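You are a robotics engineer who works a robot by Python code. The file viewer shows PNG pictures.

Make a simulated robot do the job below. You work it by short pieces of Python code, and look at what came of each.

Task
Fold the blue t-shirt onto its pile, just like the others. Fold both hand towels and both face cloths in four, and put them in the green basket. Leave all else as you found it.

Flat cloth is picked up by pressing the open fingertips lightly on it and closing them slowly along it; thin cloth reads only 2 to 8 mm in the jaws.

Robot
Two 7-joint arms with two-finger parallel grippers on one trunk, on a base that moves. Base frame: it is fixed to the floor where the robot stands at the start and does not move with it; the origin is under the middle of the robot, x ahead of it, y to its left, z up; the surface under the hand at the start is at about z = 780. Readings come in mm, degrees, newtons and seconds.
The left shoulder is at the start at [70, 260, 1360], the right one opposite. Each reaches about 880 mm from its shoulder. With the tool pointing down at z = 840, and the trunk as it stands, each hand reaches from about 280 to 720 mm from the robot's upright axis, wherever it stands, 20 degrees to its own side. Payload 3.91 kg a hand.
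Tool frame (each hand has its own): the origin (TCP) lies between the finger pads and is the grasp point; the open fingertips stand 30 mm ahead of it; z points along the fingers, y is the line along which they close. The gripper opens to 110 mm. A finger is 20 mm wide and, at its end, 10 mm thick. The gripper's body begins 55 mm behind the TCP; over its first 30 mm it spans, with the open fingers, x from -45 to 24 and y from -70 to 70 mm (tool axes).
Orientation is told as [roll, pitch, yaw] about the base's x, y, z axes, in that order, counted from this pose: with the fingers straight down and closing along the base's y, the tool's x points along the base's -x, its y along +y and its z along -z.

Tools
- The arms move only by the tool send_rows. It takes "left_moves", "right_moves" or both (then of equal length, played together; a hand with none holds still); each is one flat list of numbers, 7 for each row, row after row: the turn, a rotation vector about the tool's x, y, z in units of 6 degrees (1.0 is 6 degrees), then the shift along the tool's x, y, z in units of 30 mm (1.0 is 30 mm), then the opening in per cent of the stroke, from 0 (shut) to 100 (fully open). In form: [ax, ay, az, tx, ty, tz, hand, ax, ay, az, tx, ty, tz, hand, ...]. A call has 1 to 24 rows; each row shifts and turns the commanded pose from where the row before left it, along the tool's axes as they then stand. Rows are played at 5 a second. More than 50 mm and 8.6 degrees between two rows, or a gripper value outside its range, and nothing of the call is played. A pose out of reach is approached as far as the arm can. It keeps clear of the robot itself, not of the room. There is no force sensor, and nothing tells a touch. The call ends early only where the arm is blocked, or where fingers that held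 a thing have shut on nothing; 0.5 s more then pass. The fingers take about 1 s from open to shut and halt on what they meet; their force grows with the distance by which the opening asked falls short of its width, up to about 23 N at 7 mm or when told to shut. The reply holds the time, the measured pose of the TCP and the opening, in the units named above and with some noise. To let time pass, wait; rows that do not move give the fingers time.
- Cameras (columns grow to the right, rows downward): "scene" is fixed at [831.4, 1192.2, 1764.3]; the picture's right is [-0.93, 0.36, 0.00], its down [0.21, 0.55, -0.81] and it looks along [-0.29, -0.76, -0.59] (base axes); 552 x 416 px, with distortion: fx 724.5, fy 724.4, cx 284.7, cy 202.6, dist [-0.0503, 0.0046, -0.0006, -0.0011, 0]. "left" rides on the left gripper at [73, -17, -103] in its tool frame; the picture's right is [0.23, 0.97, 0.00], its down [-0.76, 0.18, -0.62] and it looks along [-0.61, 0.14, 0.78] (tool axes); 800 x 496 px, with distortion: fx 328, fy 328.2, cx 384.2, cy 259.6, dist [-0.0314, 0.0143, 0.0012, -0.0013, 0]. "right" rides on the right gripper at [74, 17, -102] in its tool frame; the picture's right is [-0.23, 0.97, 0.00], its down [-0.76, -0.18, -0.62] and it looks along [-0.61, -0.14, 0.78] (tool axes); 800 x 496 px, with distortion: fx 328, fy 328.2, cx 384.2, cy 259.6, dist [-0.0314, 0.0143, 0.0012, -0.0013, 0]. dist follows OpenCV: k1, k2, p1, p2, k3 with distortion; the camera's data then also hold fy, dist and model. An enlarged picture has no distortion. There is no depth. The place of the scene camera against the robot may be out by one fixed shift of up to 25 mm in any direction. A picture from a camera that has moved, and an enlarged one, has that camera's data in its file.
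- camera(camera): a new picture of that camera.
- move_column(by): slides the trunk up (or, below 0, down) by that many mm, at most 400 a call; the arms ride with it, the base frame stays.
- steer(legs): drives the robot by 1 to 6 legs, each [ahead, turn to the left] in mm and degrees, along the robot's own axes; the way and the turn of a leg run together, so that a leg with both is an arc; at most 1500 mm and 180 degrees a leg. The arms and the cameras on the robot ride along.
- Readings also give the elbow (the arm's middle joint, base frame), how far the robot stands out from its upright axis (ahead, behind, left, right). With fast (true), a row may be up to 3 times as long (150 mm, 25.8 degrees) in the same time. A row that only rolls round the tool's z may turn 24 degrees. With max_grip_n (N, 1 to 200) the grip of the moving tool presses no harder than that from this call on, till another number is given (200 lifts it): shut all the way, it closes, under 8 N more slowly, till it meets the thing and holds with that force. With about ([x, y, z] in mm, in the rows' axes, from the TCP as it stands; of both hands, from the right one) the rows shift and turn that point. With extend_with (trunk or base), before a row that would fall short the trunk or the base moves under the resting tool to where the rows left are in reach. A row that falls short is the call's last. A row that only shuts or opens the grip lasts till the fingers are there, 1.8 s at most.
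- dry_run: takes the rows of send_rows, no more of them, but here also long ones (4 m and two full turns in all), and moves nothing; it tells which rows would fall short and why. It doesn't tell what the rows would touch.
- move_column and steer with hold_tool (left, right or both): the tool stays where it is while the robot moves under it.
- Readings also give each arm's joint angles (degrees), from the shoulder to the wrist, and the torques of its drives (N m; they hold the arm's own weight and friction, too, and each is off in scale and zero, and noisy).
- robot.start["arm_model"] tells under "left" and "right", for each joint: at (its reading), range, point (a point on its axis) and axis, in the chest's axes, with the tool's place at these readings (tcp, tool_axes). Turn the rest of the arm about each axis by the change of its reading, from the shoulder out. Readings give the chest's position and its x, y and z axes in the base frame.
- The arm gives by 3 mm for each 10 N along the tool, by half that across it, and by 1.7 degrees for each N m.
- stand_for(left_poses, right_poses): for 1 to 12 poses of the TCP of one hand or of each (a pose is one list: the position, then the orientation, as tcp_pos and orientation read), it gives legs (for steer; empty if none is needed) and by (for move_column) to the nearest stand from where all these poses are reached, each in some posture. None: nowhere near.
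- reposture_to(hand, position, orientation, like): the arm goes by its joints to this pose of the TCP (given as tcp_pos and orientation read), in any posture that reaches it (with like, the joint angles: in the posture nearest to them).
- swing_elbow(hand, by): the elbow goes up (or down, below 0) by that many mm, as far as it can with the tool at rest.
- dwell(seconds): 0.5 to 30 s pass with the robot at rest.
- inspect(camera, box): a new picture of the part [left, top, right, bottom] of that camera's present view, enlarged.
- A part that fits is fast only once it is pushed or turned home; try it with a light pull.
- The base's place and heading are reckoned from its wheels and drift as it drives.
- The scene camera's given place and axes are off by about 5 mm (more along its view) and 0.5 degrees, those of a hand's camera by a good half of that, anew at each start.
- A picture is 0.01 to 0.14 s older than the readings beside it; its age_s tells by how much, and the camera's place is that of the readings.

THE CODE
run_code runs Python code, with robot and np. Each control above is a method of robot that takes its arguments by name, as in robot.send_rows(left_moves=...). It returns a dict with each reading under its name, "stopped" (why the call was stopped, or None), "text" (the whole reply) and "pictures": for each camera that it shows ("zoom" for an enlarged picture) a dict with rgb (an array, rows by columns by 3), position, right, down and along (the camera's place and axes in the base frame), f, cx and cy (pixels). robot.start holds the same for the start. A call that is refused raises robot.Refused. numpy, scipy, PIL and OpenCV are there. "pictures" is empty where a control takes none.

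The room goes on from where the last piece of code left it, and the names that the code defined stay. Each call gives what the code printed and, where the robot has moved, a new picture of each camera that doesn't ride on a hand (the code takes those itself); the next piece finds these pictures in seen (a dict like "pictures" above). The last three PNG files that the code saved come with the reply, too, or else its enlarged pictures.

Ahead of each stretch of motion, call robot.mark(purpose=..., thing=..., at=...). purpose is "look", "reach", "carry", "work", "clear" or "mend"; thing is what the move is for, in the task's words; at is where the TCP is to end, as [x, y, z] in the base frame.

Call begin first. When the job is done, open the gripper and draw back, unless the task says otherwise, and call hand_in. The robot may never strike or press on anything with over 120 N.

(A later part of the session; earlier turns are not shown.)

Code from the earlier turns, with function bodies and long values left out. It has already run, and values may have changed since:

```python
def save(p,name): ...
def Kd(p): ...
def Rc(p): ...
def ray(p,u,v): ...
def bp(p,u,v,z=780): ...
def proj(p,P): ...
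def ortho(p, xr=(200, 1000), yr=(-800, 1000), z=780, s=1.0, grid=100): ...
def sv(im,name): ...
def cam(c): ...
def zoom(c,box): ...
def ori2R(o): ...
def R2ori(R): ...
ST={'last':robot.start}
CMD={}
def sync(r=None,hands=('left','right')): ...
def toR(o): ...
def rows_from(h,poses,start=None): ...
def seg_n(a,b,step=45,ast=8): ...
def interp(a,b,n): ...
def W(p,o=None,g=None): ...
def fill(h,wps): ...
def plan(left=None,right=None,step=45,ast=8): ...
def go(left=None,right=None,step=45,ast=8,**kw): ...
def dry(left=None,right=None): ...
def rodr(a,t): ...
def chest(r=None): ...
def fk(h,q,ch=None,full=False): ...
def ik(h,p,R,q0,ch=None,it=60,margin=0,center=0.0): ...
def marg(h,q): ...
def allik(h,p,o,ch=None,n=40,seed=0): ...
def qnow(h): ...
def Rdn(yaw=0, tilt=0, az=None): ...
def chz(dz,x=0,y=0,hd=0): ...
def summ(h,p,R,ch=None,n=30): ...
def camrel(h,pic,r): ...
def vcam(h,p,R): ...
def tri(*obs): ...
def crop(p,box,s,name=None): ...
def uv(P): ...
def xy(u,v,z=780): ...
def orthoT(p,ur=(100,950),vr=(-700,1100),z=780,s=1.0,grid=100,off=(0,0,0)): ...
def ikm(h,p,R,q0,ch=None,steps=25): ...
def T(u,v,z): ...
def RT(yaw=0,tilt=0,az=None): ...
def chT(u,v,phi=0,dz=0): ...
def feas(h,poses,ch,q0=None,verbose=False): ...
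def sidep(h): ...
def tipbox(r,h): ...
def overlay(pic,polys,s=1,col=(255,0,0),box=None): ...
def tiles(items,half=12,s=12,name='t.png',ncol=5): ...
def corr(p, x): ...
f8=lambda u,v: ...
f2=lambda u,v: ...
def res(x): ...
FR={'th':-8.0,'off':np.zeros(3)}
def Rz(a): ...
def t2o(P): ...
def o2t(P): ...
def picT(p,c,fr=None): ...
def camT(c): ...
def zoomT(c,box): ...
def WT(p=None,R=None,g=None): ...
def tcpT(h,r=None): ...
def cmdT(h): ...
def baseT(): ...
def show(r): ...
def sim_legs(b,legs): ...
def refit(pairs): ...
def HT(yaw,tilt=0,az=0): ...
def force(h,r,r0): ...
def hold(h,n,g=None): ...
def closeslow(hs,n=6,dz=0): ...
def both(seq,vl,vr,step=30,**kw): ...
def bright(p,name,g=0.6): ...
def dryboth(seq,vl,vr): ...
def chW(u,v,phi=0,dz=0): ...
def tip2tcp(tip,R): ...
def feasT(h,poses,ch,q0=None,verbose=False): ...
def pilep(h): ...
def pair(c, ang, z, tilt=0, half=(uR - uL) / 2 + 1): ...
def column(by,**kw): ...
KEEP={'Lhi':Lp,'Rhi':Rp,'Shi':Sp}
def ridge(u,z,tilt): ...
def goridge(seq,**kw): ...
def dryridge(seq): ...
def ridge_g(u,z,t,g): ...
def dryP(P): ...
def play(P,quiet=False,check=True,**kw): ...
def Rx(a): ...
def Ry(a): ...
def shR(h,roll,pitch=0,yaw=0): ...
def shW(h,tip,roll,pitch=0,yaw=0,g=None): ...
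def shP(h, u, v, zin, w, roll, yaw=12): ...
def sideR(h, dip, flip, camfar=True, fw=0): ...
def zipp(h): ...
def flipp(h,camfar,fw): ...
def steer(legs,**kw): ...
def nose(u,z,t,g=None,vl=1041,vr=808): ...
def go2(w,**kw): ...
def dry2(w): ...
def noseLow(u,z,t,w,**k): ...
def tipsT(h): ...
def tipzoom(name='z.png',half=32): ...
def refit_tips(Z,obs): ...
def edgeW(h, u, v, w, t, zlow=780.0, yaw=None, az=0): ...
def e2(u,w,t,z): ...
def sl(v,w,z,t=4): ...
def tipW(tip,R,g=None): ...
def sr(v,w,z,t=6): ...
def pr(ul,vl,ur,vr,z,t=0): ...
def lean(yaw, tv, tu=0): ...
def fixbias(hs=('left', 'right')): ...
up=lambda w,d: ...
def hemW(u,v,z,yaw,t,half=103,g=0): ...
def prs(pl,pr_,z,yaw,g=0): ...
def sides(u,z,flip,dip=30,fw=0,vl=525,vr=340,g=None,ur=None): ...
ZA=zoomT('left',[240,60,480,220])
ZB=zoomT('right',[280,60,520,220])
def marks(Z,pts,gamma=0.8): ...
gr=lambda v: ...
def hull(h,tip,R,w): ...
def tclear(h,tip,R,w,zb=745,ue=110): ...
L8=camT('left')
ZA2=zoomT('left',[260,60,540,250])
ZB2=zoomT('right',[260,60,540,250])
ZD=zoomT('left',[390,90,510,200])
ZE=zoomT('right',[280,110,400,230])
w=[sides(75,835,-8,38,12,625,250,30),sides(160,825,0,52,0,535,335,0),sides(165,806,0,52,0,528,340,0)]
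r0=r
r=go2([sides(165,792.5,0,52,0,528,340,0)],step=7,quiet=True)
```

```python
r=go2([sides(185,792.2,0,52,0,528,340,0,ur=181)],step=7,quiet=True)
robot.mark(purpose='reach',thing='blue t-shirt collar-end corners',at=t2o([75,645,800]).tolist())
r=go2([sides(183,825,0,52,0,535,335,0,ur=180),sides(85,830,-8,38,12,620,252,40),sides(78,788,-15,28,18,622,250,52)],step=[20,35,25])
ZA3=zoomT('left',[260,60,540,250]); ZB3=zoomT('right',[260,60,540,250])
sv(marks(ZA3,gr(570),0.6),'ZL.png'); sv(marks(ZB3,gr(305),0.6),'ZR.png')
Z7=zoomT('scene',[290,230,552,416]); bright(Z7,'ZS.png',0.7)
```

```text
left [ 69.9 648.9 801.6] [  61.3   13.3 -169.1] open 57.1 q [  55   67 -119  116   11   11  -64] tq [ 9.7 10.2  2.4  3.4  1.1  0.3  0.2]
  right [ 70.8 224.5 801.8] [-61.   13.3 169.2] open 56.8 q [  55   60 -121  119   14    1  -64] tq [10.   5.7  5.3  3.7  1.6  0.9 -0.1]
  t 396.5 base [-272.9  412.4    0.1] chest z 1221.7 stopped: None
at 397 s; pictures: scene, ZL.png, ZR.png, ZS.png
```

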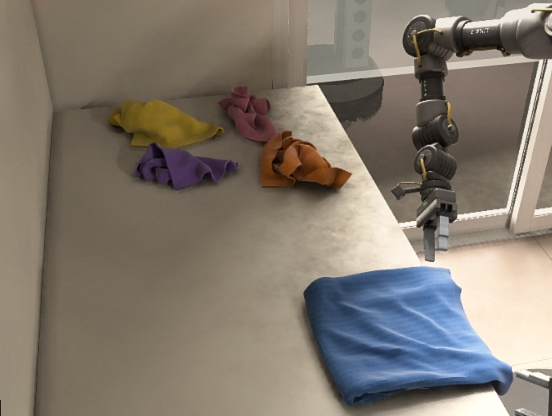

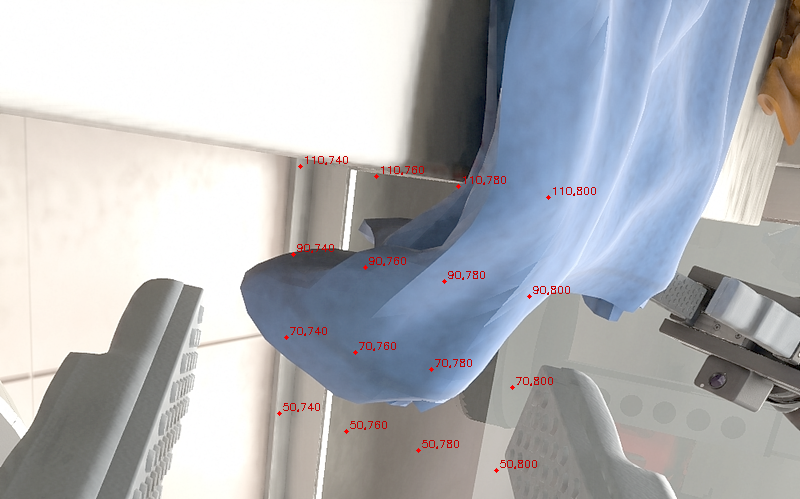

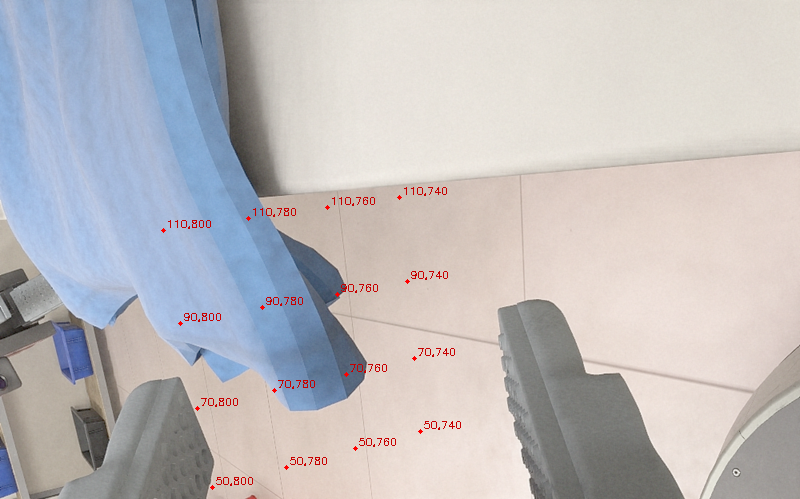

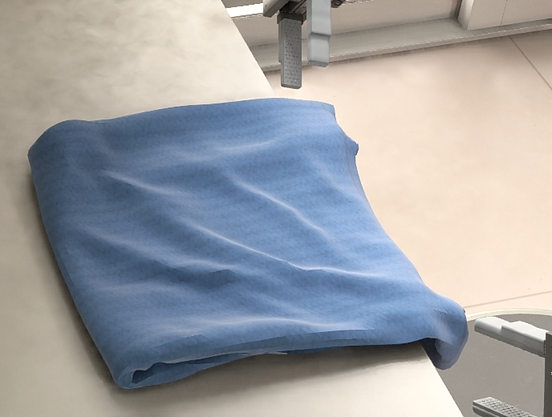

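```python
def lowP(h,p,dip,flip,fw,w):
    R=sideR(h,dip,flip,True,fw);n=R[:,1]*np.sign(R[2,1]);return np.array(p,float)+w/2*n,R,w
def lowW(h,*a):
    c,R,w=lowP(h,*a);return tipW(c,R,w/1.1)
print([bp(ZA3,x,y,780).round() for x,y in ((20,115),(250,152),(440,178))],[bp(ZB3,x,y,780).round() for x,y in ((780,153),(500,175),(280,196))])
seqL=[((98,615,738),28,-22,21,100),((101,578,727),28,-22,22,100),((95,574,745),28,-18,18,100),((97,533,736),28,-14,16,100),((98,533,760),28,-5,9,100),((98,533,780),28,-2,8,60),((98,533,800),28,0,7,0)]
seqR=[((96,257,742),28,-18,20,100),((98,292,735),28,-18,20,100),((98,305,736),28,-16,18,100),((99,350,733),28,-14,17,100),((100,350,760),28,-5,9,100),((100,350,780),28,-2,8,60),((100,350,800),28,0,7,0)]
for h,sq,ue in (('left',seqL,110.5),('right',seqR,113)):
    out=[]
    for a,b in zip(sq[:-1],sq[1:]):
        m=[]
        for t in (0,.33,.66,1):
            q=[np.array(x,float)*(1-t)+np.array(y,float)*t for x,y in zip(a,b)]
            m.append(tclear(h,*lowP(h,*q),zb=747,ue=ue))
        out.append(m)
    print(h,out)
dry2([(lowW('left',*a),lowW('right',*b)) for a,b in zip(seqL,seqR)]);
```

```text
[array([111., 690., 780.]), array([111., 650., 780.]), array([111., 581., 780.])] [array([115., 168., 780.]), array([115., 210., 780.]), array([114., 285., 780.])]
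left [[6.5, 8.7, 8.5, 10.0], [10.0, 8.5, 6.6, 6.0], [6.0, 5.8, 7.2, 8.7], [8.7, 3.7, 3.0, 2.5], [2.5, 2.6, 2.6, 2.6], [2.6, 3.0, 1.3, 1.8]]
right [[7.9, 8.3, 9.3, 10.8], [10.8, 10.6, 10.4, 10.2], [10.2, 10.5, 10.1, 9.9], [9.9, 5.2, 3.5, 3.0], [3.0, 3.1, 3.1, 3.1], [3.1, 3.2, 1.7, 2.3]]
every row is in reach
at 397 s; pictures: scene
```

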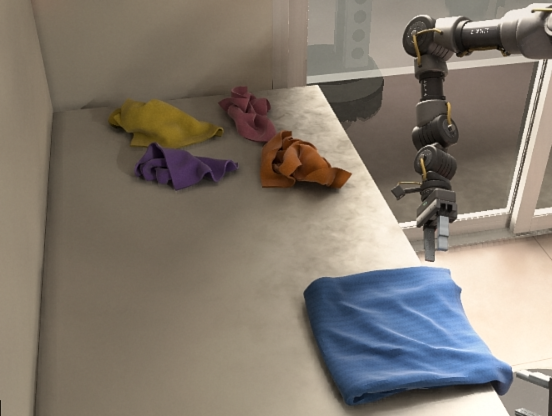

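```python
robot.mark(purpose='reach',thing='blue t-shirt collar-end corners',at=t2o([95,535,795]).tolist())
W=[(lowW('left',*a),lowW('right',*b)) for a,b in zip(seqL,seqR)]
r=go2(W[:4],step=[20,14,9,14])
ZA4=zoomT('left',[150,40,510,270]); ZB4=zoomT('right',[250,40,610,270])
bright(ZA4,'ZL.png',0.6); bright(ZB4,'ZR.png',0.6)
```

```text
left [ 84.6 534.1 792.3] [  61.2   12.5 -170.5] open 100.0 q [  54   51 -118  116   13   -5  -61] tq [11.2  7.   2.7  3.7  1.4  0.4  0.1]
  right [ 87.1 349.9 789.1] [-61.2  12.3 169.7] open 100.3 q [  54   41 -118  116   15  -14  -59] tq [13.3  2.9  6.2  4.5  1.6  0.8 -0.1]
  t 399.4 base [-272.9  412.4    0.1] chest z 1222.5 stopped: None
at 400 s; pictures: scene, ZL.png, ZR.png
```

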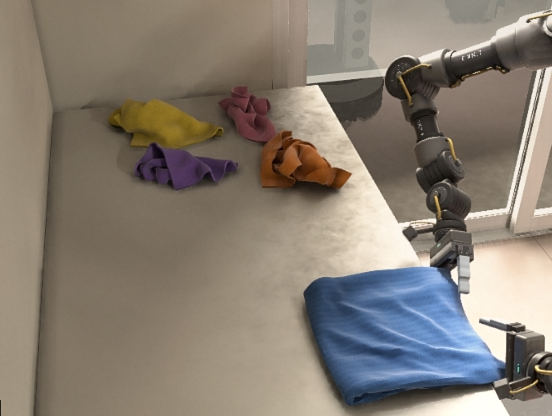

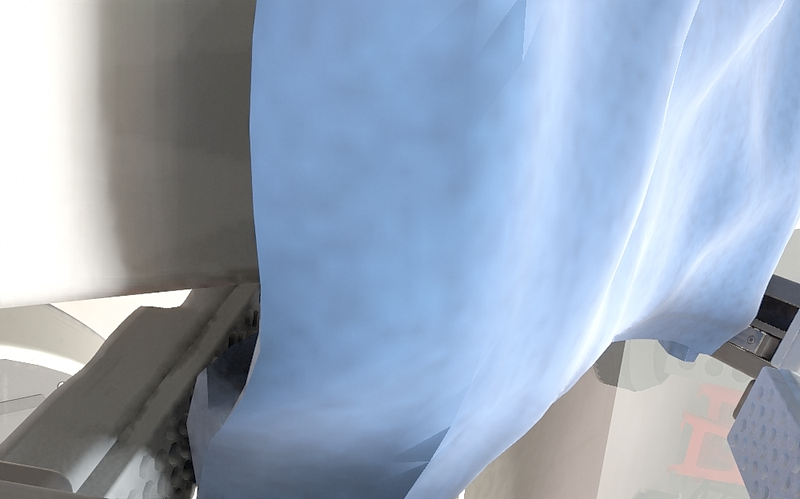

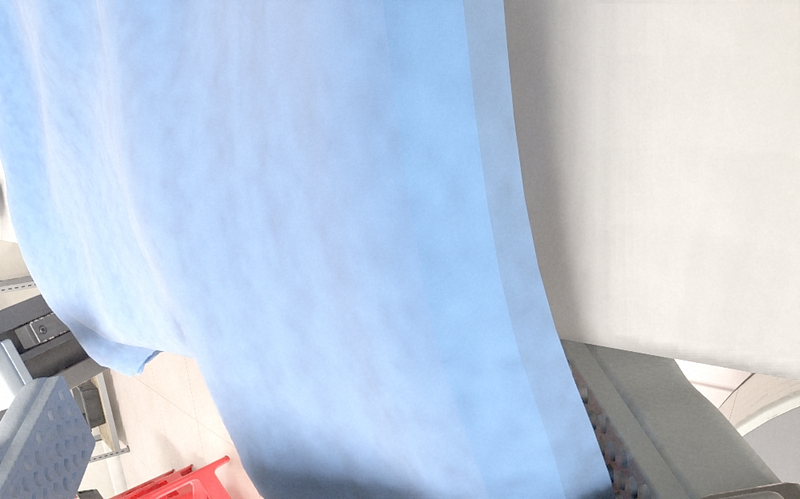

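```python
r=go2(W[4:6],step=[9,7])
L8=camT('left'); R8=camT('right')
ZA4=zoomT('left',[200,90,520,310]); ZB4=zoomT('right',[250,90,570,310])
bright(ZA4,'ZL.png',0.6); bright(ZB4,'ZR.png',0.6)
Z7=zoomT('scene',[420,300,552,416]); bright(Z7,'ZS.png',0.6)
```

```text
left [ 95.7 546.5 820.1] [  61.9    1.6 -172.9] open 59.8 q [  62   53 -117  116    2    4  -46] tq [13.   5.8  3.2  3.1  1.4  0.3  0.2]
  right [ 97.8 337.6 820.8] [-62.1   2.  173.2] open 60.2 q [  61   44 -117  116    5   -5  -44] tq [15.1  2.5  6.6  4.1  1.6  0.8  0. ]
  t 401.1 base [-272.9  412.4    0.1] chest z 1222.4 stopped: None
at 402 s; pictures: scene, ZL.png, ZR.png, ZS.png
```

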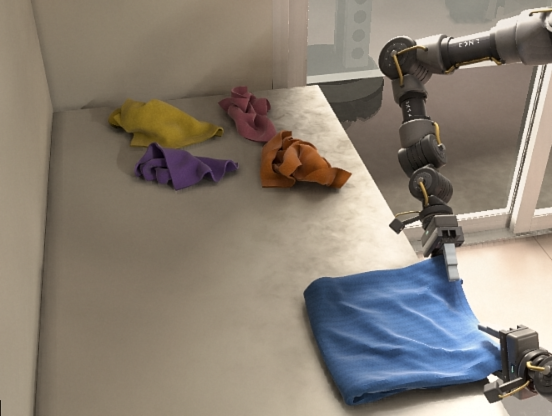

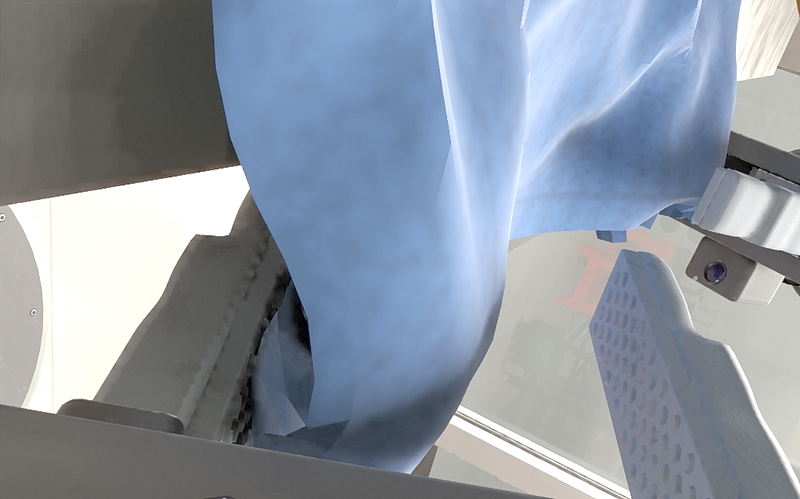

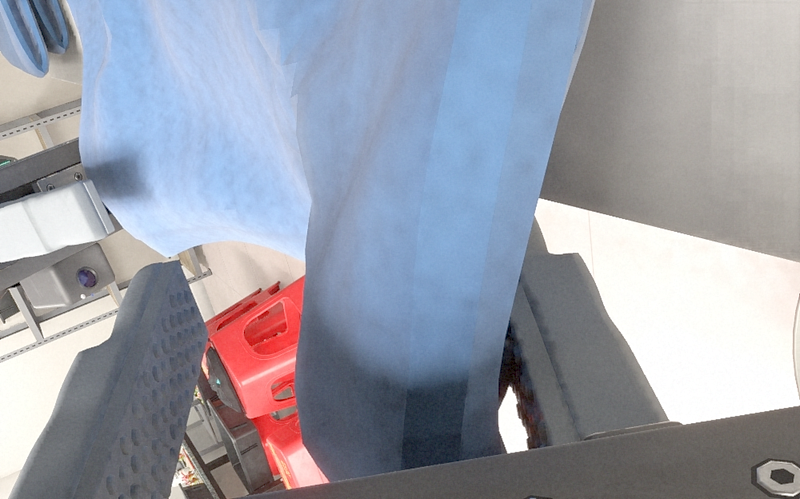

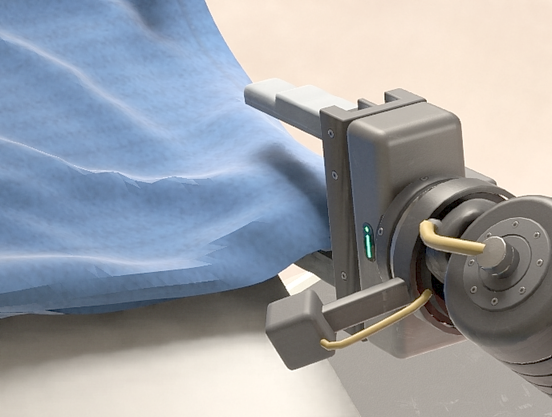

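```python
r=go2([(lowW('left',(99,533,793),28,0,7,22),lowW('right',(101,350,793),28,0,7,22))],step=4,quiet=True)
r=go2([(lowW('left',(99,533,800),28,0,7,0),lowW('right',(101,350,800),28,0,7,0))],step=3,quiet=True)
r=play({h:hold(h,2,0) for h in ('left','right')})
ZA4=zoomT('left',[200,90,520,310]); ZB4=zoomT('right',[250,90,570,310])
bright(ZA4,'ZL.png',0.6); bright(ZB4,'ZR.png',0.6)
```

```text
left [ 96.  560.3 813.8] [  62.3    0.1 -173. ] open 8.2 q [  61   54 -118  114    2    8  -46] tq [12.7  8.   2.8  2.7  1.2  0.2  0.2]
  right [ 98.3 323.8 814. ] [-62.3   0.2 173.2] open 7.8 q [  61   45 -117  115    4   -1  -42] tq [15.6  3.6  6.   3.5  1.6  0.6  0.1]
  t 404.4 base [-272.9  412.4    0.1] chest z 1222.5 stopped: None
at 404 s; pictures: scene, ZL.png, ZR.png
```

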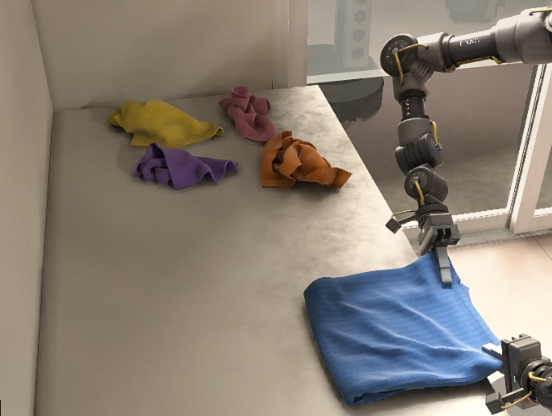

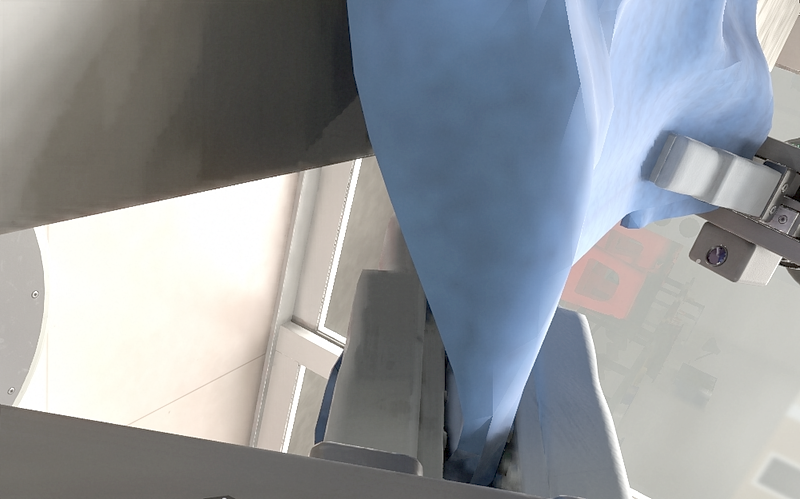

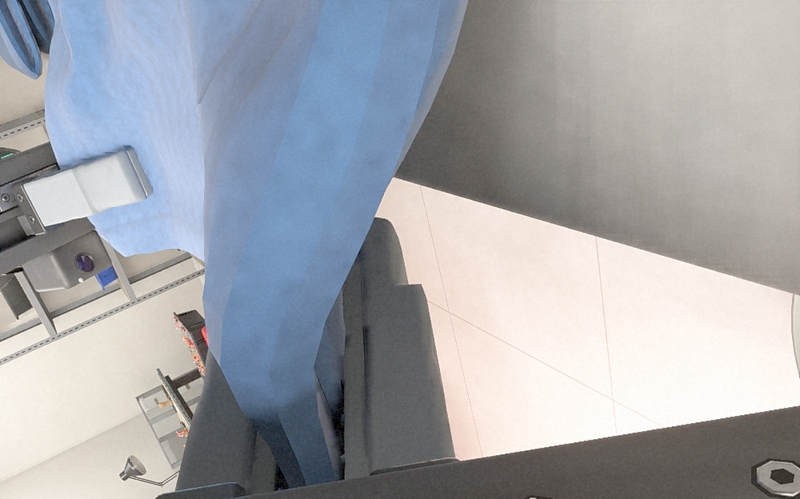

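```python
def sideQ(h,flip,outp,inp=7):
    s=1 if h=='left' else -1
    return Ry(flip)@Rz(s*inp)@Rx(s*outp)@Rx(-s*90)@HT(180)
def sq(u,z,flip,outp,vc=441.5,half=92,inp=7,g=0):
    return tipW([u,vc+half,z],sideQ('left',flip,outp,inp),g),tipW([u,vc-half,z],sideQ('right',flip,outp,inp),g)
w=[sq(106,850,20,22),sq(150,930,50,14,half=93),sq(240,1050,75,5,half=93),sq(250,1130,90,0,half=93),sq(170,1200,90,0,vc=412,half=93)]
dry2(w)
robot.mark(purpose='carry',thing='blue t-shirt',at=t2o([240,560,1055]).tolist())
r=go2(w[:3],step=[16,22,26])
L9=camT('left'); R9=camT('right'); bright(L9,'L.png',0.75); bright(R9,'R.png',0.75)
```

```text
every row is in reach
  left [ 243.   565.2 1053.9] [  60.3  -73.4 -154.2] open 7.8 q [ 77  54 -94 102  -9  43  53] tq [17.1  4.3  5.7  0.   1.9  0.1  0.3]
  right [ 242.1  318.9 1054.5] [-60.7 -73.1 154.9] open 7.8 q [ 78  47 -96 104  -5  34  56] tq [19.6  2.9 10.1 -0.1  2.2  0.6  0.1]
  t 407.9 base [-272.9  412.4    0.1] chest z 1222.1 stopped: None
at 409 s; pictures: scene, L.png, R.png
```

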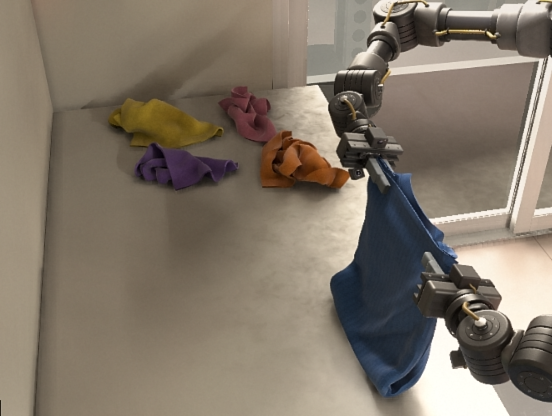

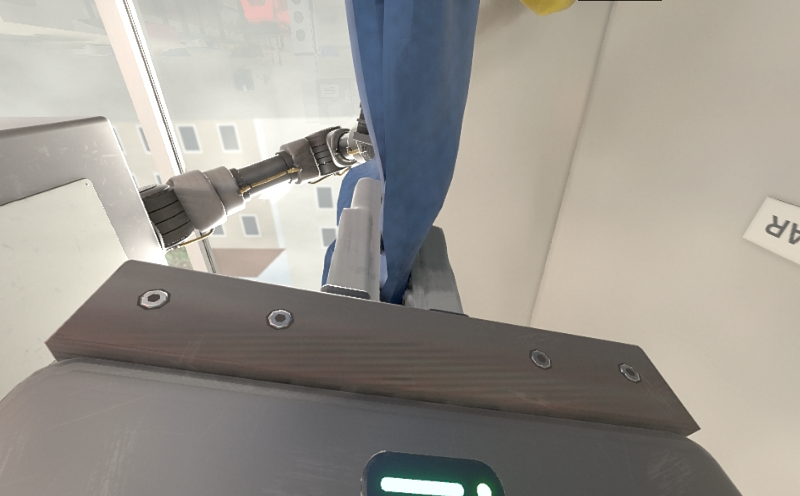

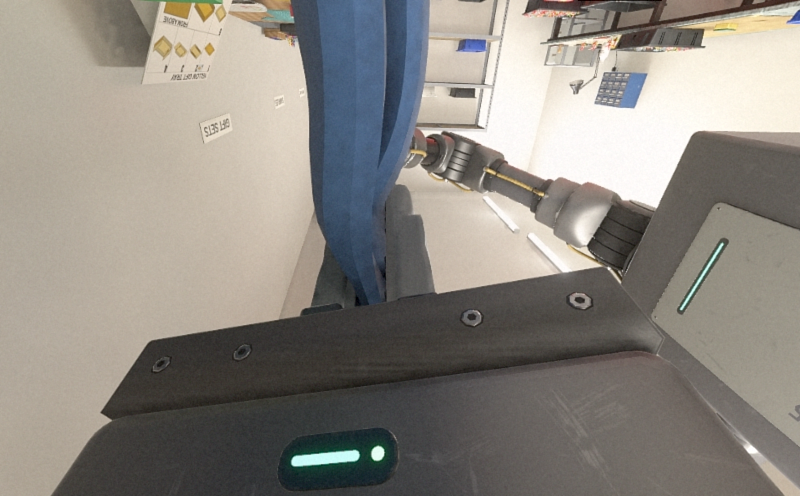

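```python
robot.mark(purpose='carry',thing='blue t-shirt',at=t2o([160,535,1200]).tolist())
r=go2([sq(235,1125,88,0,vc=435,half=93),sq(160,1200,95,0,vc=412.4,half=93)],step=[28,28])
print([l for l in r['text'].split('\n') if 'stands' in l or 'elbow' in l])
legs=[[55,85],[442,0],[55,-85]];print(sim_legs(baseT(),legs))
L9=camT('left'); R9=camT('right'); bright(R9,'R.png',0.75)
Z7=zoomT('scene',[330,60,552,380]); bright(Z7,'ZS.png',0.55)
Z8=zoomT('right',[100,0,420,160]); sv(np.ascontiguousarray(np.asarray(Z8['rgb'])[::-1,::-1]),'ZR.png')
```

```text
left [ 160.3  535.6 1203.6] [-33.4 -81.4 -56.4] open 7.8 q [ 87  62 -82 127 -12  26  94] tq [13.8  1.5  5.3 -2.2  2.3 -0.1  0.2]
  right [ 160.2  289.2 1203.8] [ 33.4 -81.3  57.1] open 7.8 q [ 89  61 -84 127 -11  25  94] tq [15.5  0.2  9.3 -1.3  2.4  0.2  0. ]
  t 411.9 base [-272.9  412.4    0.1] chest z 1221.9 stopped: None
['left_elbow: [158.0, 966.0, 1216.0]', 'right_elbow: [-11.0, -178.0, 1220.0]', 'stands out: [490.0, 280.0, 650.0, 640.0]']
[-161.2  920.6    0.1]
at 413 s; pictures: scene, R.png, ZS.png, ZR.png
```

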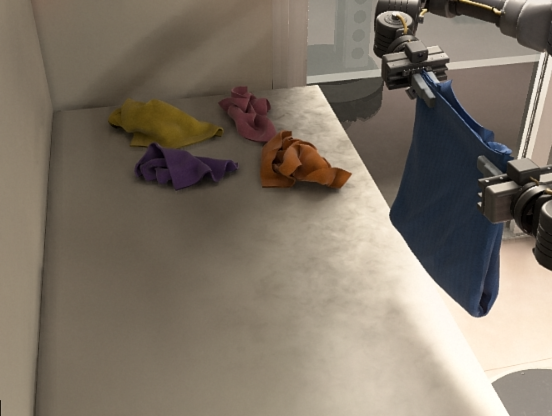

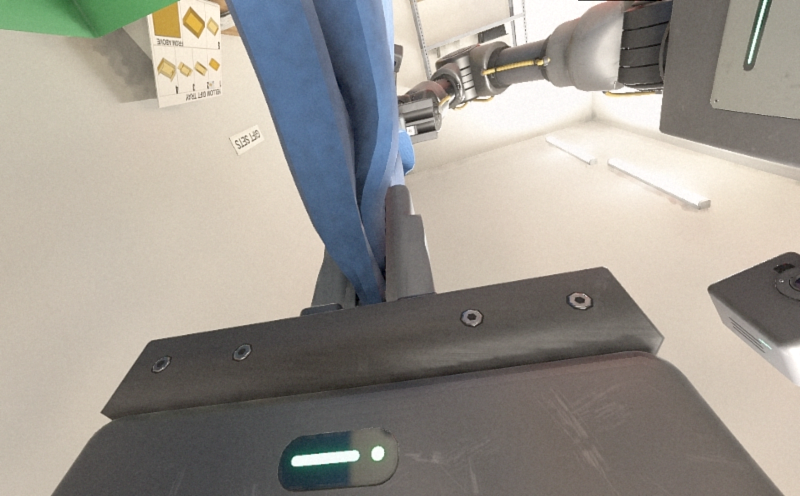

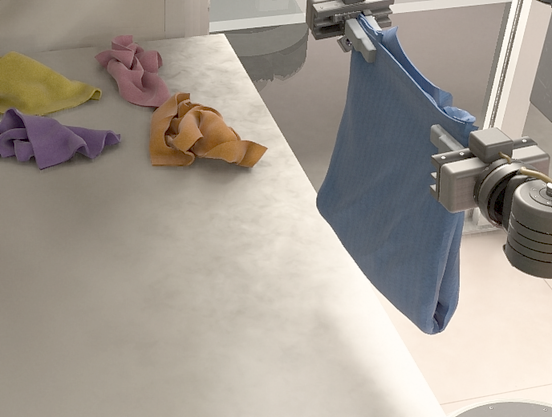

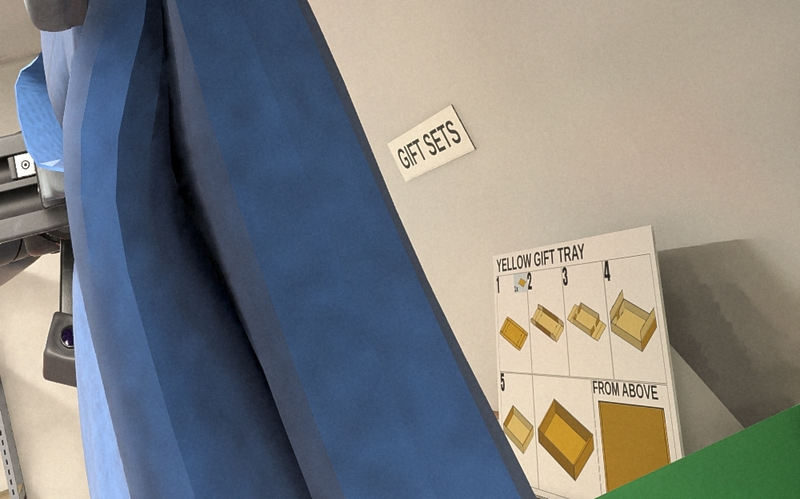

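```python
robot.mark(purpose='carry',thing='blue t-shirt to its pile',at=t2o([270,1045,1200]).tolist())
r=steer([[52,85],[446,0],[52,-85]])
L9=camT('left'); R9=camT('right'); bright(L9,'L.png',0.75); bright(R9,'R.png',0.75)
print([k for k in KEEP])
```

```text
left [ 252.1 1056.5 1203.2] [-35.4 -81.2 -52.1] open 7.8 q [ 87  62 -82 126 -12  26  94] tq [14.   1.5  5.  -1.6  2.3 -0.2  0.2]
  right [ 262.1  810.4 1202.7] [ 35.6 -81.7  57.2] open 7.8 q [ 88  61 -84 127 -10  25  94] tq [15.4  0.1  8.8 -1.4  2.4  0.2 -0. ]
  t 423.6 base [-177.6  907.8    2.6] chest z 1222.0 stopped: None
['Lhi', 'Rhi', 'Shi', 'Lpile', 'Rpile', 'Lsh', 'Rsh', 'Lp2', 'Rp2', 'Lo', 'Ro']
at 425 s; pictures: scene, L.png, R.png
```

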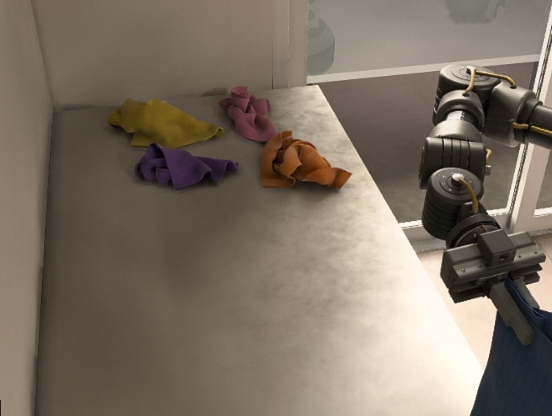

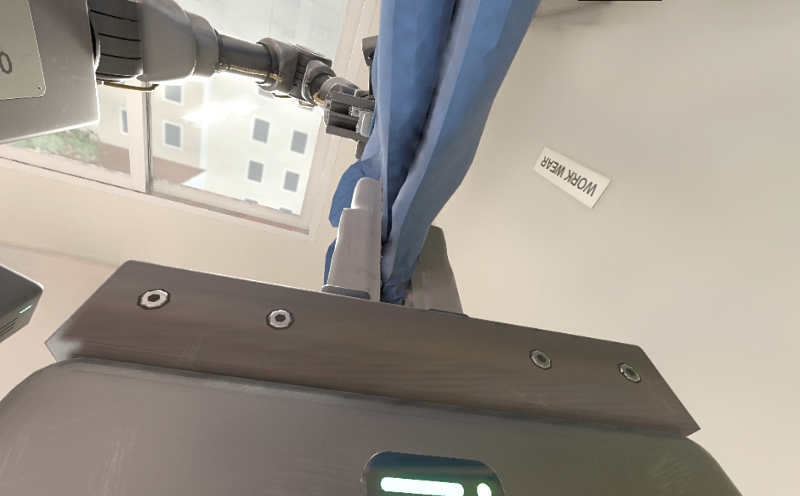

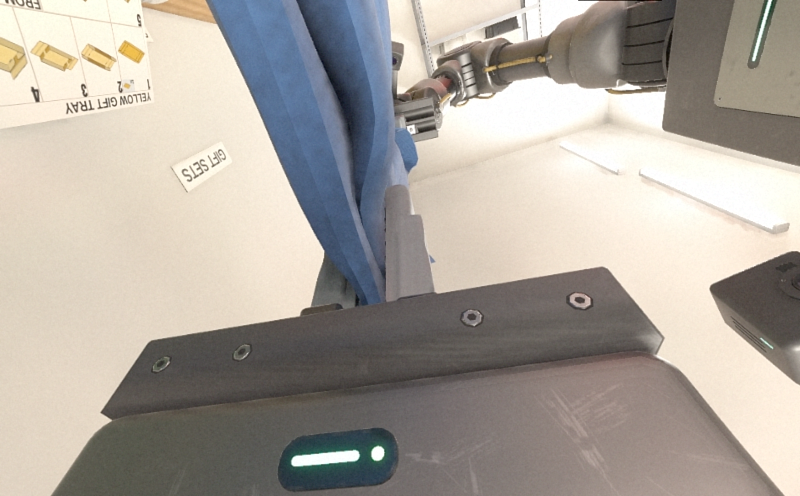

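```python
Zr=zoomT('scene',[432,225,552,355])
T_=tipsT('right'); im=overlay(Zr,T_)
im=(255*(im/255.)**0.6).astype('uint8'); sv(im,'z.png')
print([np.round(proj(Zr,P)).tolist() for P in T_]); print(T_)
```

```text
[[[452.0, 327.0], [441.0, 362.0], [467.0, 354.0], [479.0, 319.0]], [[432.0, 333.0], [421.0, 367.0], [394.0, 375.0], [405.0, 340.0]]]
[array([[ 257.4,  841.2, 1209.4],
       [ 255.9,  838.8, 1189.6],
       [ 245.9,  838.3, 1190.5],
       [ 247.5,  840.7, 1210.2]]), array([[ 265.2,  841.5, 1208.7],
       [ 263.6,  839.1, 1189. ],
       [ 273.6,  839.5, 1188.1],
       [ 275.2,  842. , 1207.9]])]
at 425 s; pictures: z.png
```

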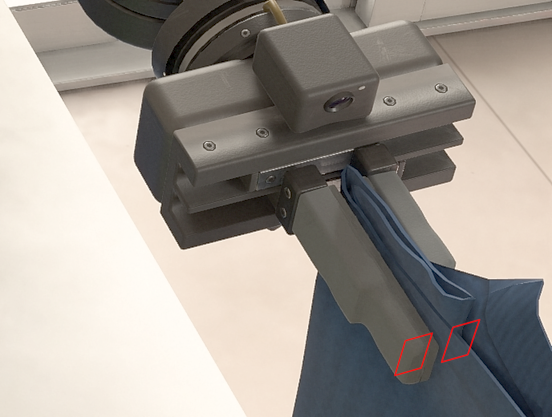

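```python
P=T_[1][0]; d=bp(Zr,437,342,P[2])-P; print(d)
FR['off']=FR['off']-Rz(FR['th'])@np.r_[d[:2],0]
print(baseT(),tcpT('left'),tcpT('right'))
vc=924
lay=[sq(160,1150,105,0,vc,93),sq(160,1118,110,-2,vc,93),sq(230,1062,125,-8,vc,93),sq(320,980,145,-15,vc,93),sq(400,900,165,-22,vc,93),sq(432,850,180,-24,vc,93)]
dry2(lay)
print([round(hull('left',[432,vc+93,850],sideQ('left',180,-24),8)[:,2].min()),round(hull('left',[432,vc+93,835],sideQ('left',180,-24),40)[:,2].min())])
sv(np.hstack([ortho(KEEP['Lpile'],(0,900),(650,1500),800,0.8,100)]),'o.png')
```

```text
[0.4 4.3 0. ]
[-177.2  912.1    2.6] [ 252.5 1060.8 1203.2] [ 262.5  814.7 1202.7]
right hand would fall short: row 1, 2 (row 1: joint 4 at its end (1 is at the shoulder); short by 12.0 mm and 1.0 degrees; another posture of the arm reaches the last pose; with extend_with the robot looks for a place from which the rows are in reach)
[821, 806]
at 425 s; pictures: scene, o.png
```

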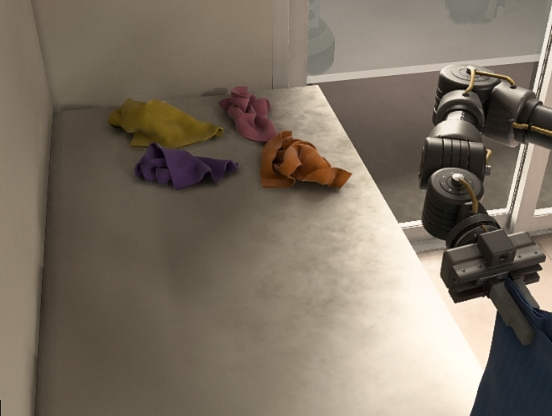

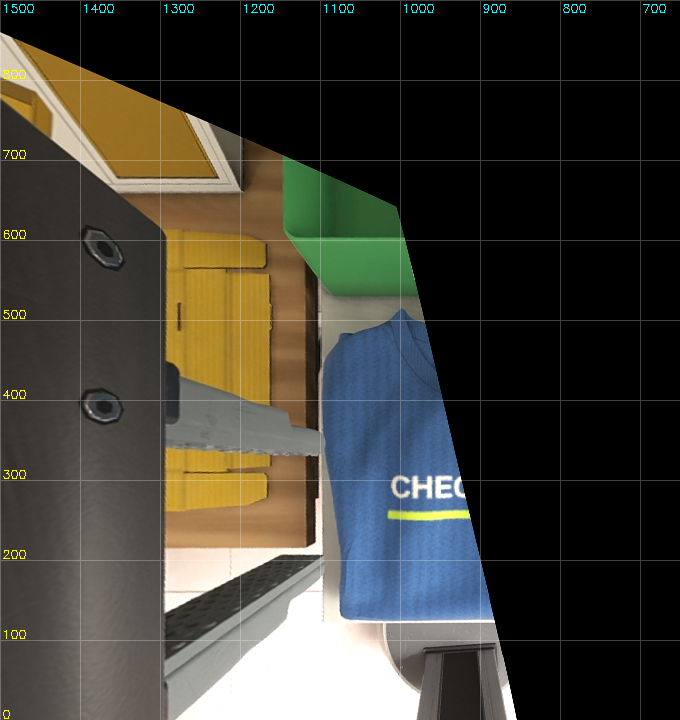

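```python
def bpv(p,x,y,v):
    o,d=ray(p,x,y);return o+d*(v-o[1])/d[1]
for v in (545,555): print(bpv(Z7,433,333,v).round(),bpv(Z7,425,328,v).round(),bpv(Z7,445,322,v).round())
for v in (270,280): print(bpv(Z7,318,205,v).round())
for uu in (150,160,170): 
    o,d=ray(Z7,435,330);print(uu,(o+d*(uu-o[0])/d[0]).round())
robot.mark(purpose='carry',thing='blue t-shirt to its pile',at=t2o([160,1047,1150]).tolist())
r=steer([[-42,0]])
dry2(lay);
```

```text
[136. 545. 910.] [149. 545. 922.] [122. 545. 927.]
[143. 555. 921.] [156. 555. 933.] [129. 555. 938.]
[195. 270. 925.]
[200. 280. 933.]
150 [150. 569. 941.]
160 [160. 583. 958.]
170 [170. 598. 975.]
  left [ 213.3 1059.7 1202.2] [-36.  -81.2 -51.4] open 7.8 q [ 87  62 -82 126 -12  26  94] tq [14.5  1.6  5.2 -1.3  2.2 -0.   0.2]
  right [ 223.5  813.7 1201.8] [ 36.1 -81.6  56.6] open 7.8 q [ 88  61 -84 127 -10  25  94] tq [15.6  0.1  9.1 -1.3  2.4  0.2  0. ]
  t 426.6 base [-215.   912.3    2.7] chest z 1221.9 stopped: None
every row is in reach
at 427 s; pictures: scene
```

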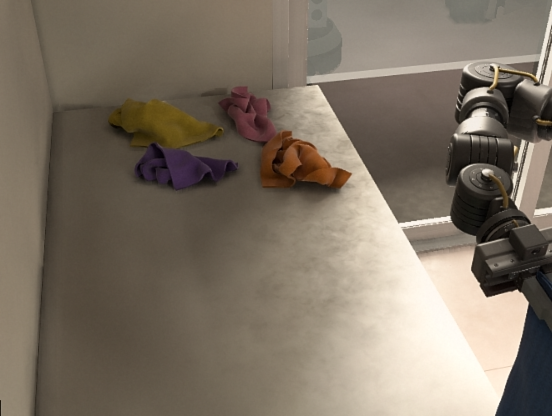

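```python
robot.mark(purpose='carry',thing='blue t-shirt onto its pile',at=t2o([425,1045,890]).tolist())
vc=925
r=go2([sq(152,1130,100,0,vc,93),sq(150,1118,102,0,vc,93)],step=[18,4],quiet=True)
r=go2([sq(166,1094,108,-2,vc,93),sq(235,1040,125,-8,vc,93),sq(320,968,145,-15,vc,93),sq(395,908,163,-21,vc,93),sq(422,882,172,-23,vc,93)],step=[12,20,22,20,12])
L9=camT('left'); R9=camT('right'); bright(L9,'L.png',0.75); bright(R9,'R.png',0.75)
```

```text
left [ 422.7 1044.4  895.3] [-66.3  -8.3  -7.1] open 7.5 q [  74   22 -100   48  -29   58  124] tq [22.6  4.1  3.8 -1.4  1.   0.1  0.3]
  right [422.  804.6 895.8] [66.2 -8.2  7.1] open 7.8 q [ 72  31 -97  60 -25  50 129] tq [25.   2.1  7.3 -0.7  1.1  0.7  0. ]
  t 436.7 base [-214.9  912.3    2.7] chest z 1222.7 stopped: None
at 437 s; pictures: scene, L.png, R.png
```

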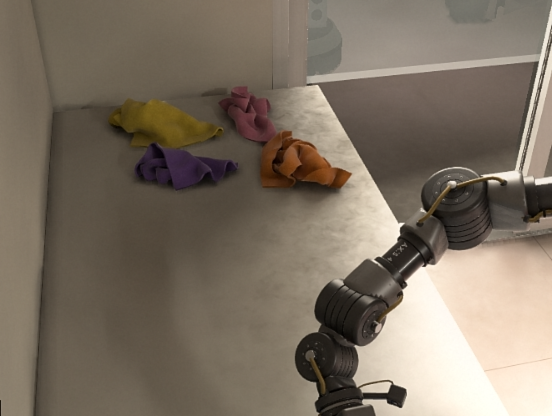

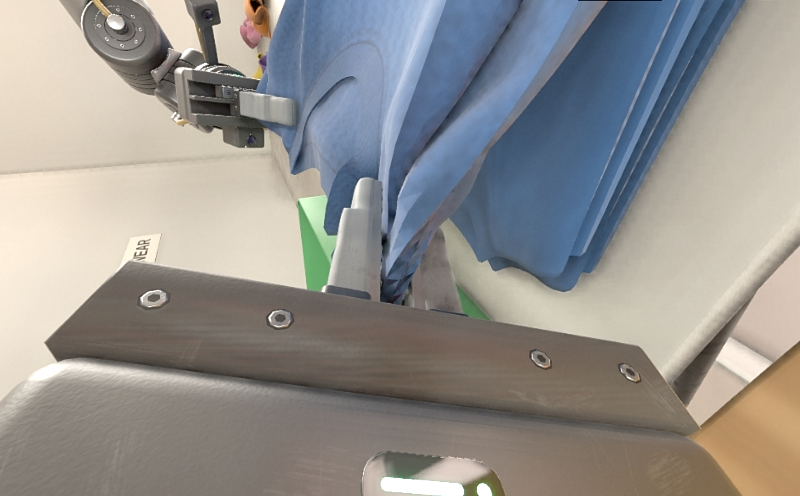

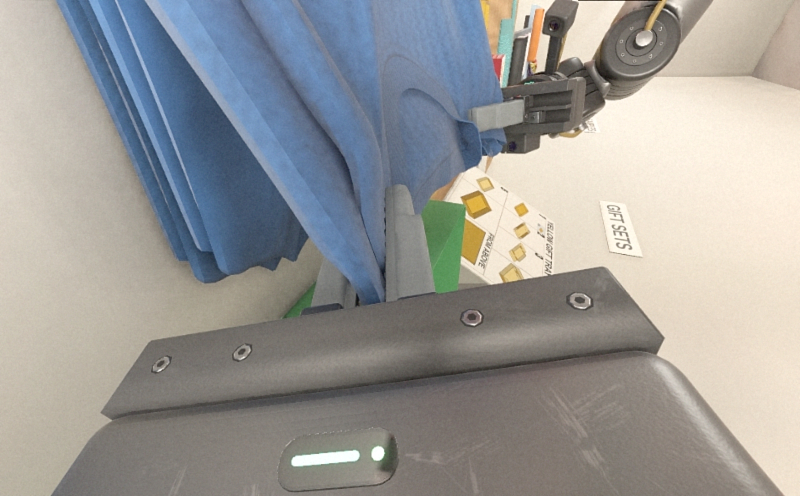

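```python
for z in (790,): print('L low',bp(L9,742,5,z).round(),bp(L9,592,268,z).round(),'R low',bp(R9,57,0,z).round(),bp(R9,180,258,z).round())
for z in (812,): print('L top',bp(L9,672,0,z).round(),bp(L9,572,255,z).round(),bp(L9,560,290,z).round(),bp(L9,482,260,z).round(),'R top',bp(R9,128,0,z).round(),bp(R9,210,245,z).round(),bp(R9,205,280,z).round(),bp(R9,293,260,z).round())
print('table end',bp(L9,800,215,780).round(),bp(L9,670,375,780).round())
print('basket rim',tri((L9,299,199),(R9,300,300)) if False else '',bp(L9,299,199,876).round(),bp(R9,463,205,876).round())
Z1=zoomT('left',[250,0,600,310]); Z2=zoomT('right',[160,0,510,310]); bright(Z1,'ZL.png',0.75); bright(Z2,'ZR.png',0.7)
```

```text
L low [ 344. 1067.  790.] [ 448. 1064.  790.] R low [338. 792. 790.] [443. 790. 790.]
L top [ 344. 1059.  812.] [ 434. 1064.  812.] [ 453. 1066.  812.] [ 472. 1012.  812.] R top [338. 801. 812.] [433. 794. 812.] [447. 785. 812.] [477. 846. 812.]
table end [ 397. 1108.  780.] [ 477. 1111.  780.]
basket rim  [549. 727. 876.] [ 548. 1107.  876.]
at 437 s; pictures: ZL.png, ZR.png
```

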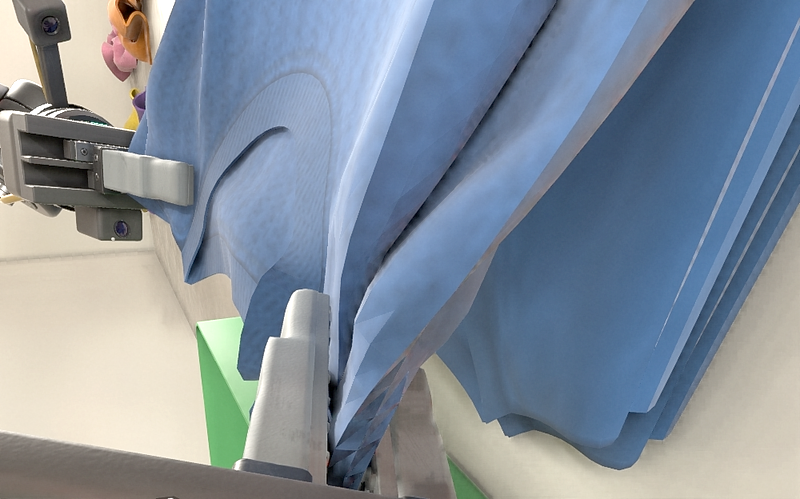

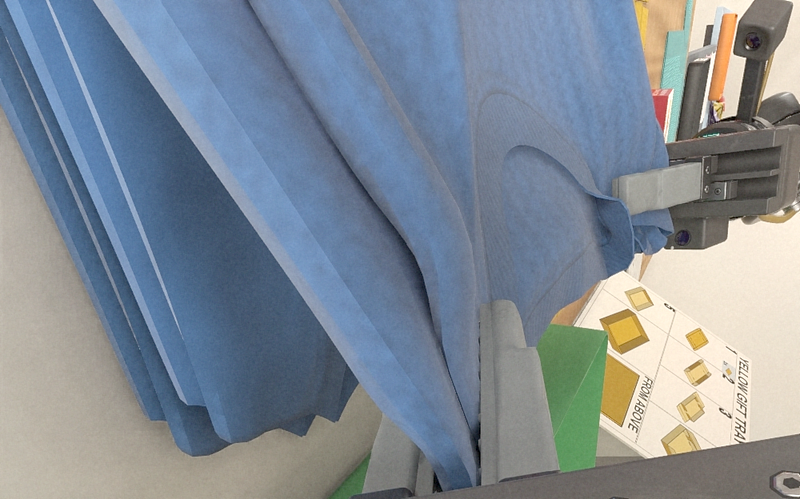

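```python
vc=931
r0=ST['last']
r=go2([sq(431,868,177,-23,vc,93),sq(430,840,180,-22,vc,93)],step=[8,8])
print(force('left',r,r0),force('right',r,r0))
Z1=zoomT('left',[250,0,600,310]); Z2=zoomT('right',[160,0,510,310]); bright(Z1,'ZL.png',0.75); bright(Z2,'ZR.png',0.7)
```

```text
left [ 432.5 1050.6  853. ] [-68.   -0.2  -7.1] open 7.5 q [  69   10 -110   20  -21   79  134] tq [22.9  1.9  1.3 -3.3  0.7  0.3  0.3]
  right [431.4 810.7 852.8] [68.3 -0.5  7.3] open 7.8 q [  69   21 -101   41  -25   63  131] tq [25.   1.8  5.8 -0.9  1.   0.7  0.1]
  t 438.9 base [-214.9  912.3    2.7] chest z 1222.0 stopped: None
  err right [-1.9  0.6  1.6]
[ 4.2 -3.1 -3.4] [ 0.1  0.1 -1.2]
at 440 s; pictures: scene, ZL.png, ZR.png
```

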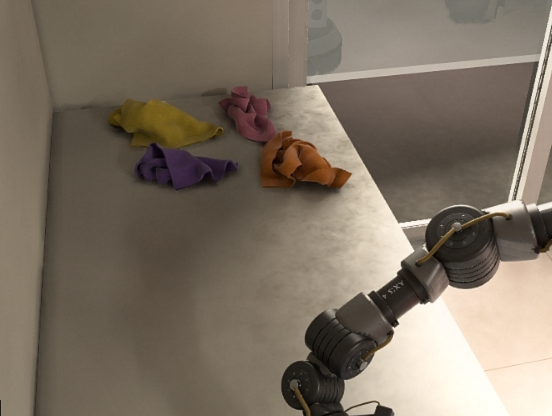

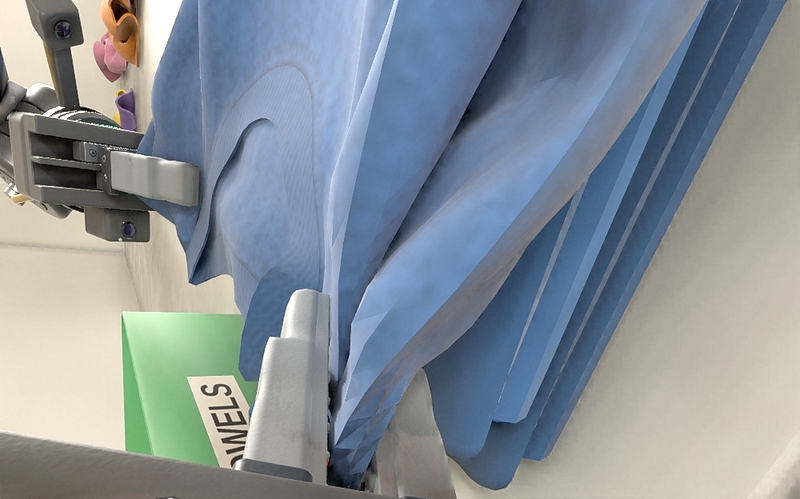

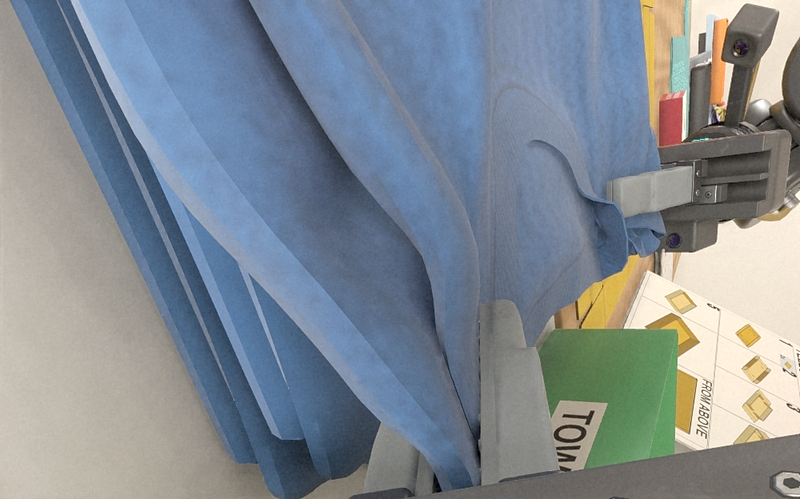

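```python
robot.mark(purpose='clear',thing='blue t-shirt',at=t2o([200,1130,1080]).tolist())
r=go2([sq(429,845,180,-22,vc,91,g=17),sq(429,848,180,-22,vc,90,g=24),sq(428,850,180,-22,vc,135,g=24),sq(424,856,180,-22,vc,180,g=24)],step=[3,3,14,22],quiet=True)
Z1=zoomT('left',[200,0,650,310]); bright(Z1,'ZL.png',0.75)
r=go2([sq(380,930,180,-40,vc,195,inp=3,g=35),(tipW([215,vc+150,1040],HT(-10),45),tipW([215,vc-150,1040],HT(10),45))],step=[40,45])
L9=camT('left'); R9=camT('right'); bright(L9,'L.png',0.8); bright(R9,'R.png',0.75)
```

```text
Traceback (most recent call last):
  File "code162", line 5, in <module>
    r=go2([sq(380,930,180,-40,vc,195,inp=3,g=35),(tipW([215,vc+150,1040],HT(-10),45),tipW([215,vc-150,1040],HT(10),45))],step=[40,45])
  File "code65", line 9, in go2
    def go2(w,**kw): return go([a for a,b in w],[b for a,b in w],**kw)
                            ~~^^^^^^^^^^^^^^^^^^^^^^^^^^^^^^^^^^^^^^^^
  File "code4", line 67, in go
    def go(left=None,right=None,step=45,ast=8,**kw): return play(plan(left,right,step,ast),**kw)
                                                            ~~~~^^^^^^^^^^^^^^^^^^^^^^^^^^^^^^^^
  File "code55", line 11, in play
    if not ok: raise RuntimeError('not played: '+t)
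               ^^^^^^^^^^^^^^^^^^^^^^^^^^^^^^^^^^^^
RuntimeError: not played: left hand would fall short: row 10 (row 10: joint 5, 7 at its end (1 is at the shoulder); short by 8.0 mm and 2.0 degrees; the last pose is in reach with the trunk moved by -50.0 mm; with extend_with the robot looks for a place from which the rows are in reach)
right hand would fall short: row 9, 10 (row 9: joint 5, 7 at its end (1 is at the shoulder); short by 12.0 mm and 3.0 degrees; another posture of the arm reaches the last pose; with extend_with the robot looks for a place from which the rows are in reach)
at 445 s; pictures: scene, ZL.png
```

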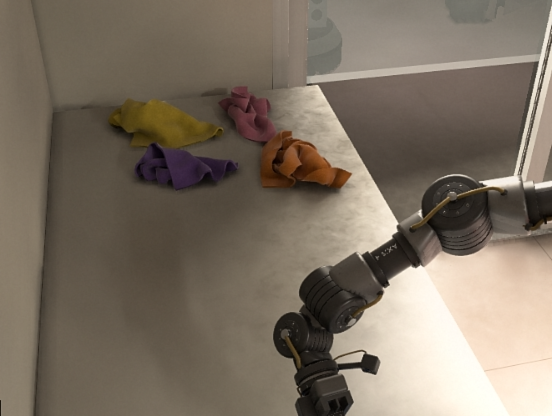

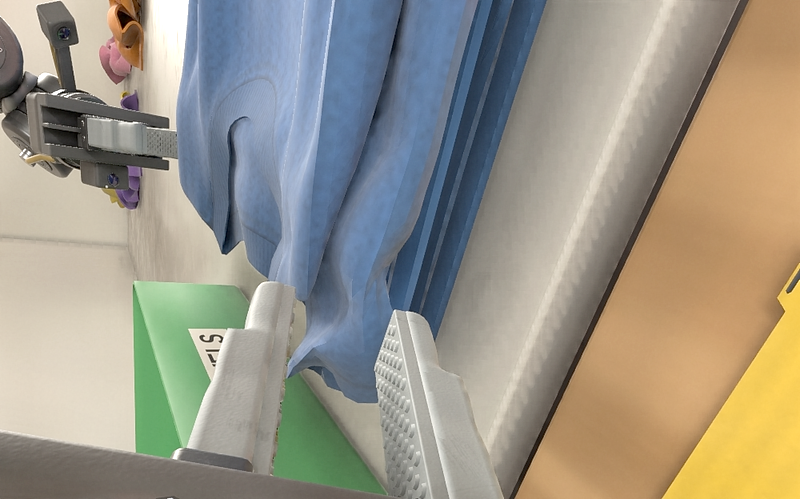

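```python
r=go2([sq(385,930,180,-40,vc,195,inp=-15,g=35),(tipW([280,vc+175,1030],HT(-90),45),tipW([280,vc-175,1030],HT(90),45))],step=[40,45])
L9=camT('left'); R9=camT('right'); bright(L9,'L.png',0.8); bright(R9,'R.png',0.75)
sv(np.hstack([ortho(L9,(80,560),(730,1130),835,1.3,50),ortho(R9,(80,560),(730,1130),835,1.3,50)]),'o.png')
```

```text
left [ 277.8 1105.9 1061.7] [  0.1  -0.1 -89.8] open 50.0 q [ 120   22 -116  108  -69   22   81] tq [18.2 -0.1  4.  -4.  -0.1 -0.2  0.2]
  right [ 277.9  756.  1061.5] [-0.1 -0.2 90. ] open 50.3 q [ 120   24 -115  112  -68   21   88] tq [19.7 -0.5  7.2 -3.7  0.1  0.2  0. ]
  t 449.2 base [-214.9  912.3    2.7] chest z 1222.6 stopped: None
  err left [-2.2  0.2  1.7]
  err right [-2.1  0.3  1.5]
at 449 s; pictures: scene, L.png, R.png, o.png
```

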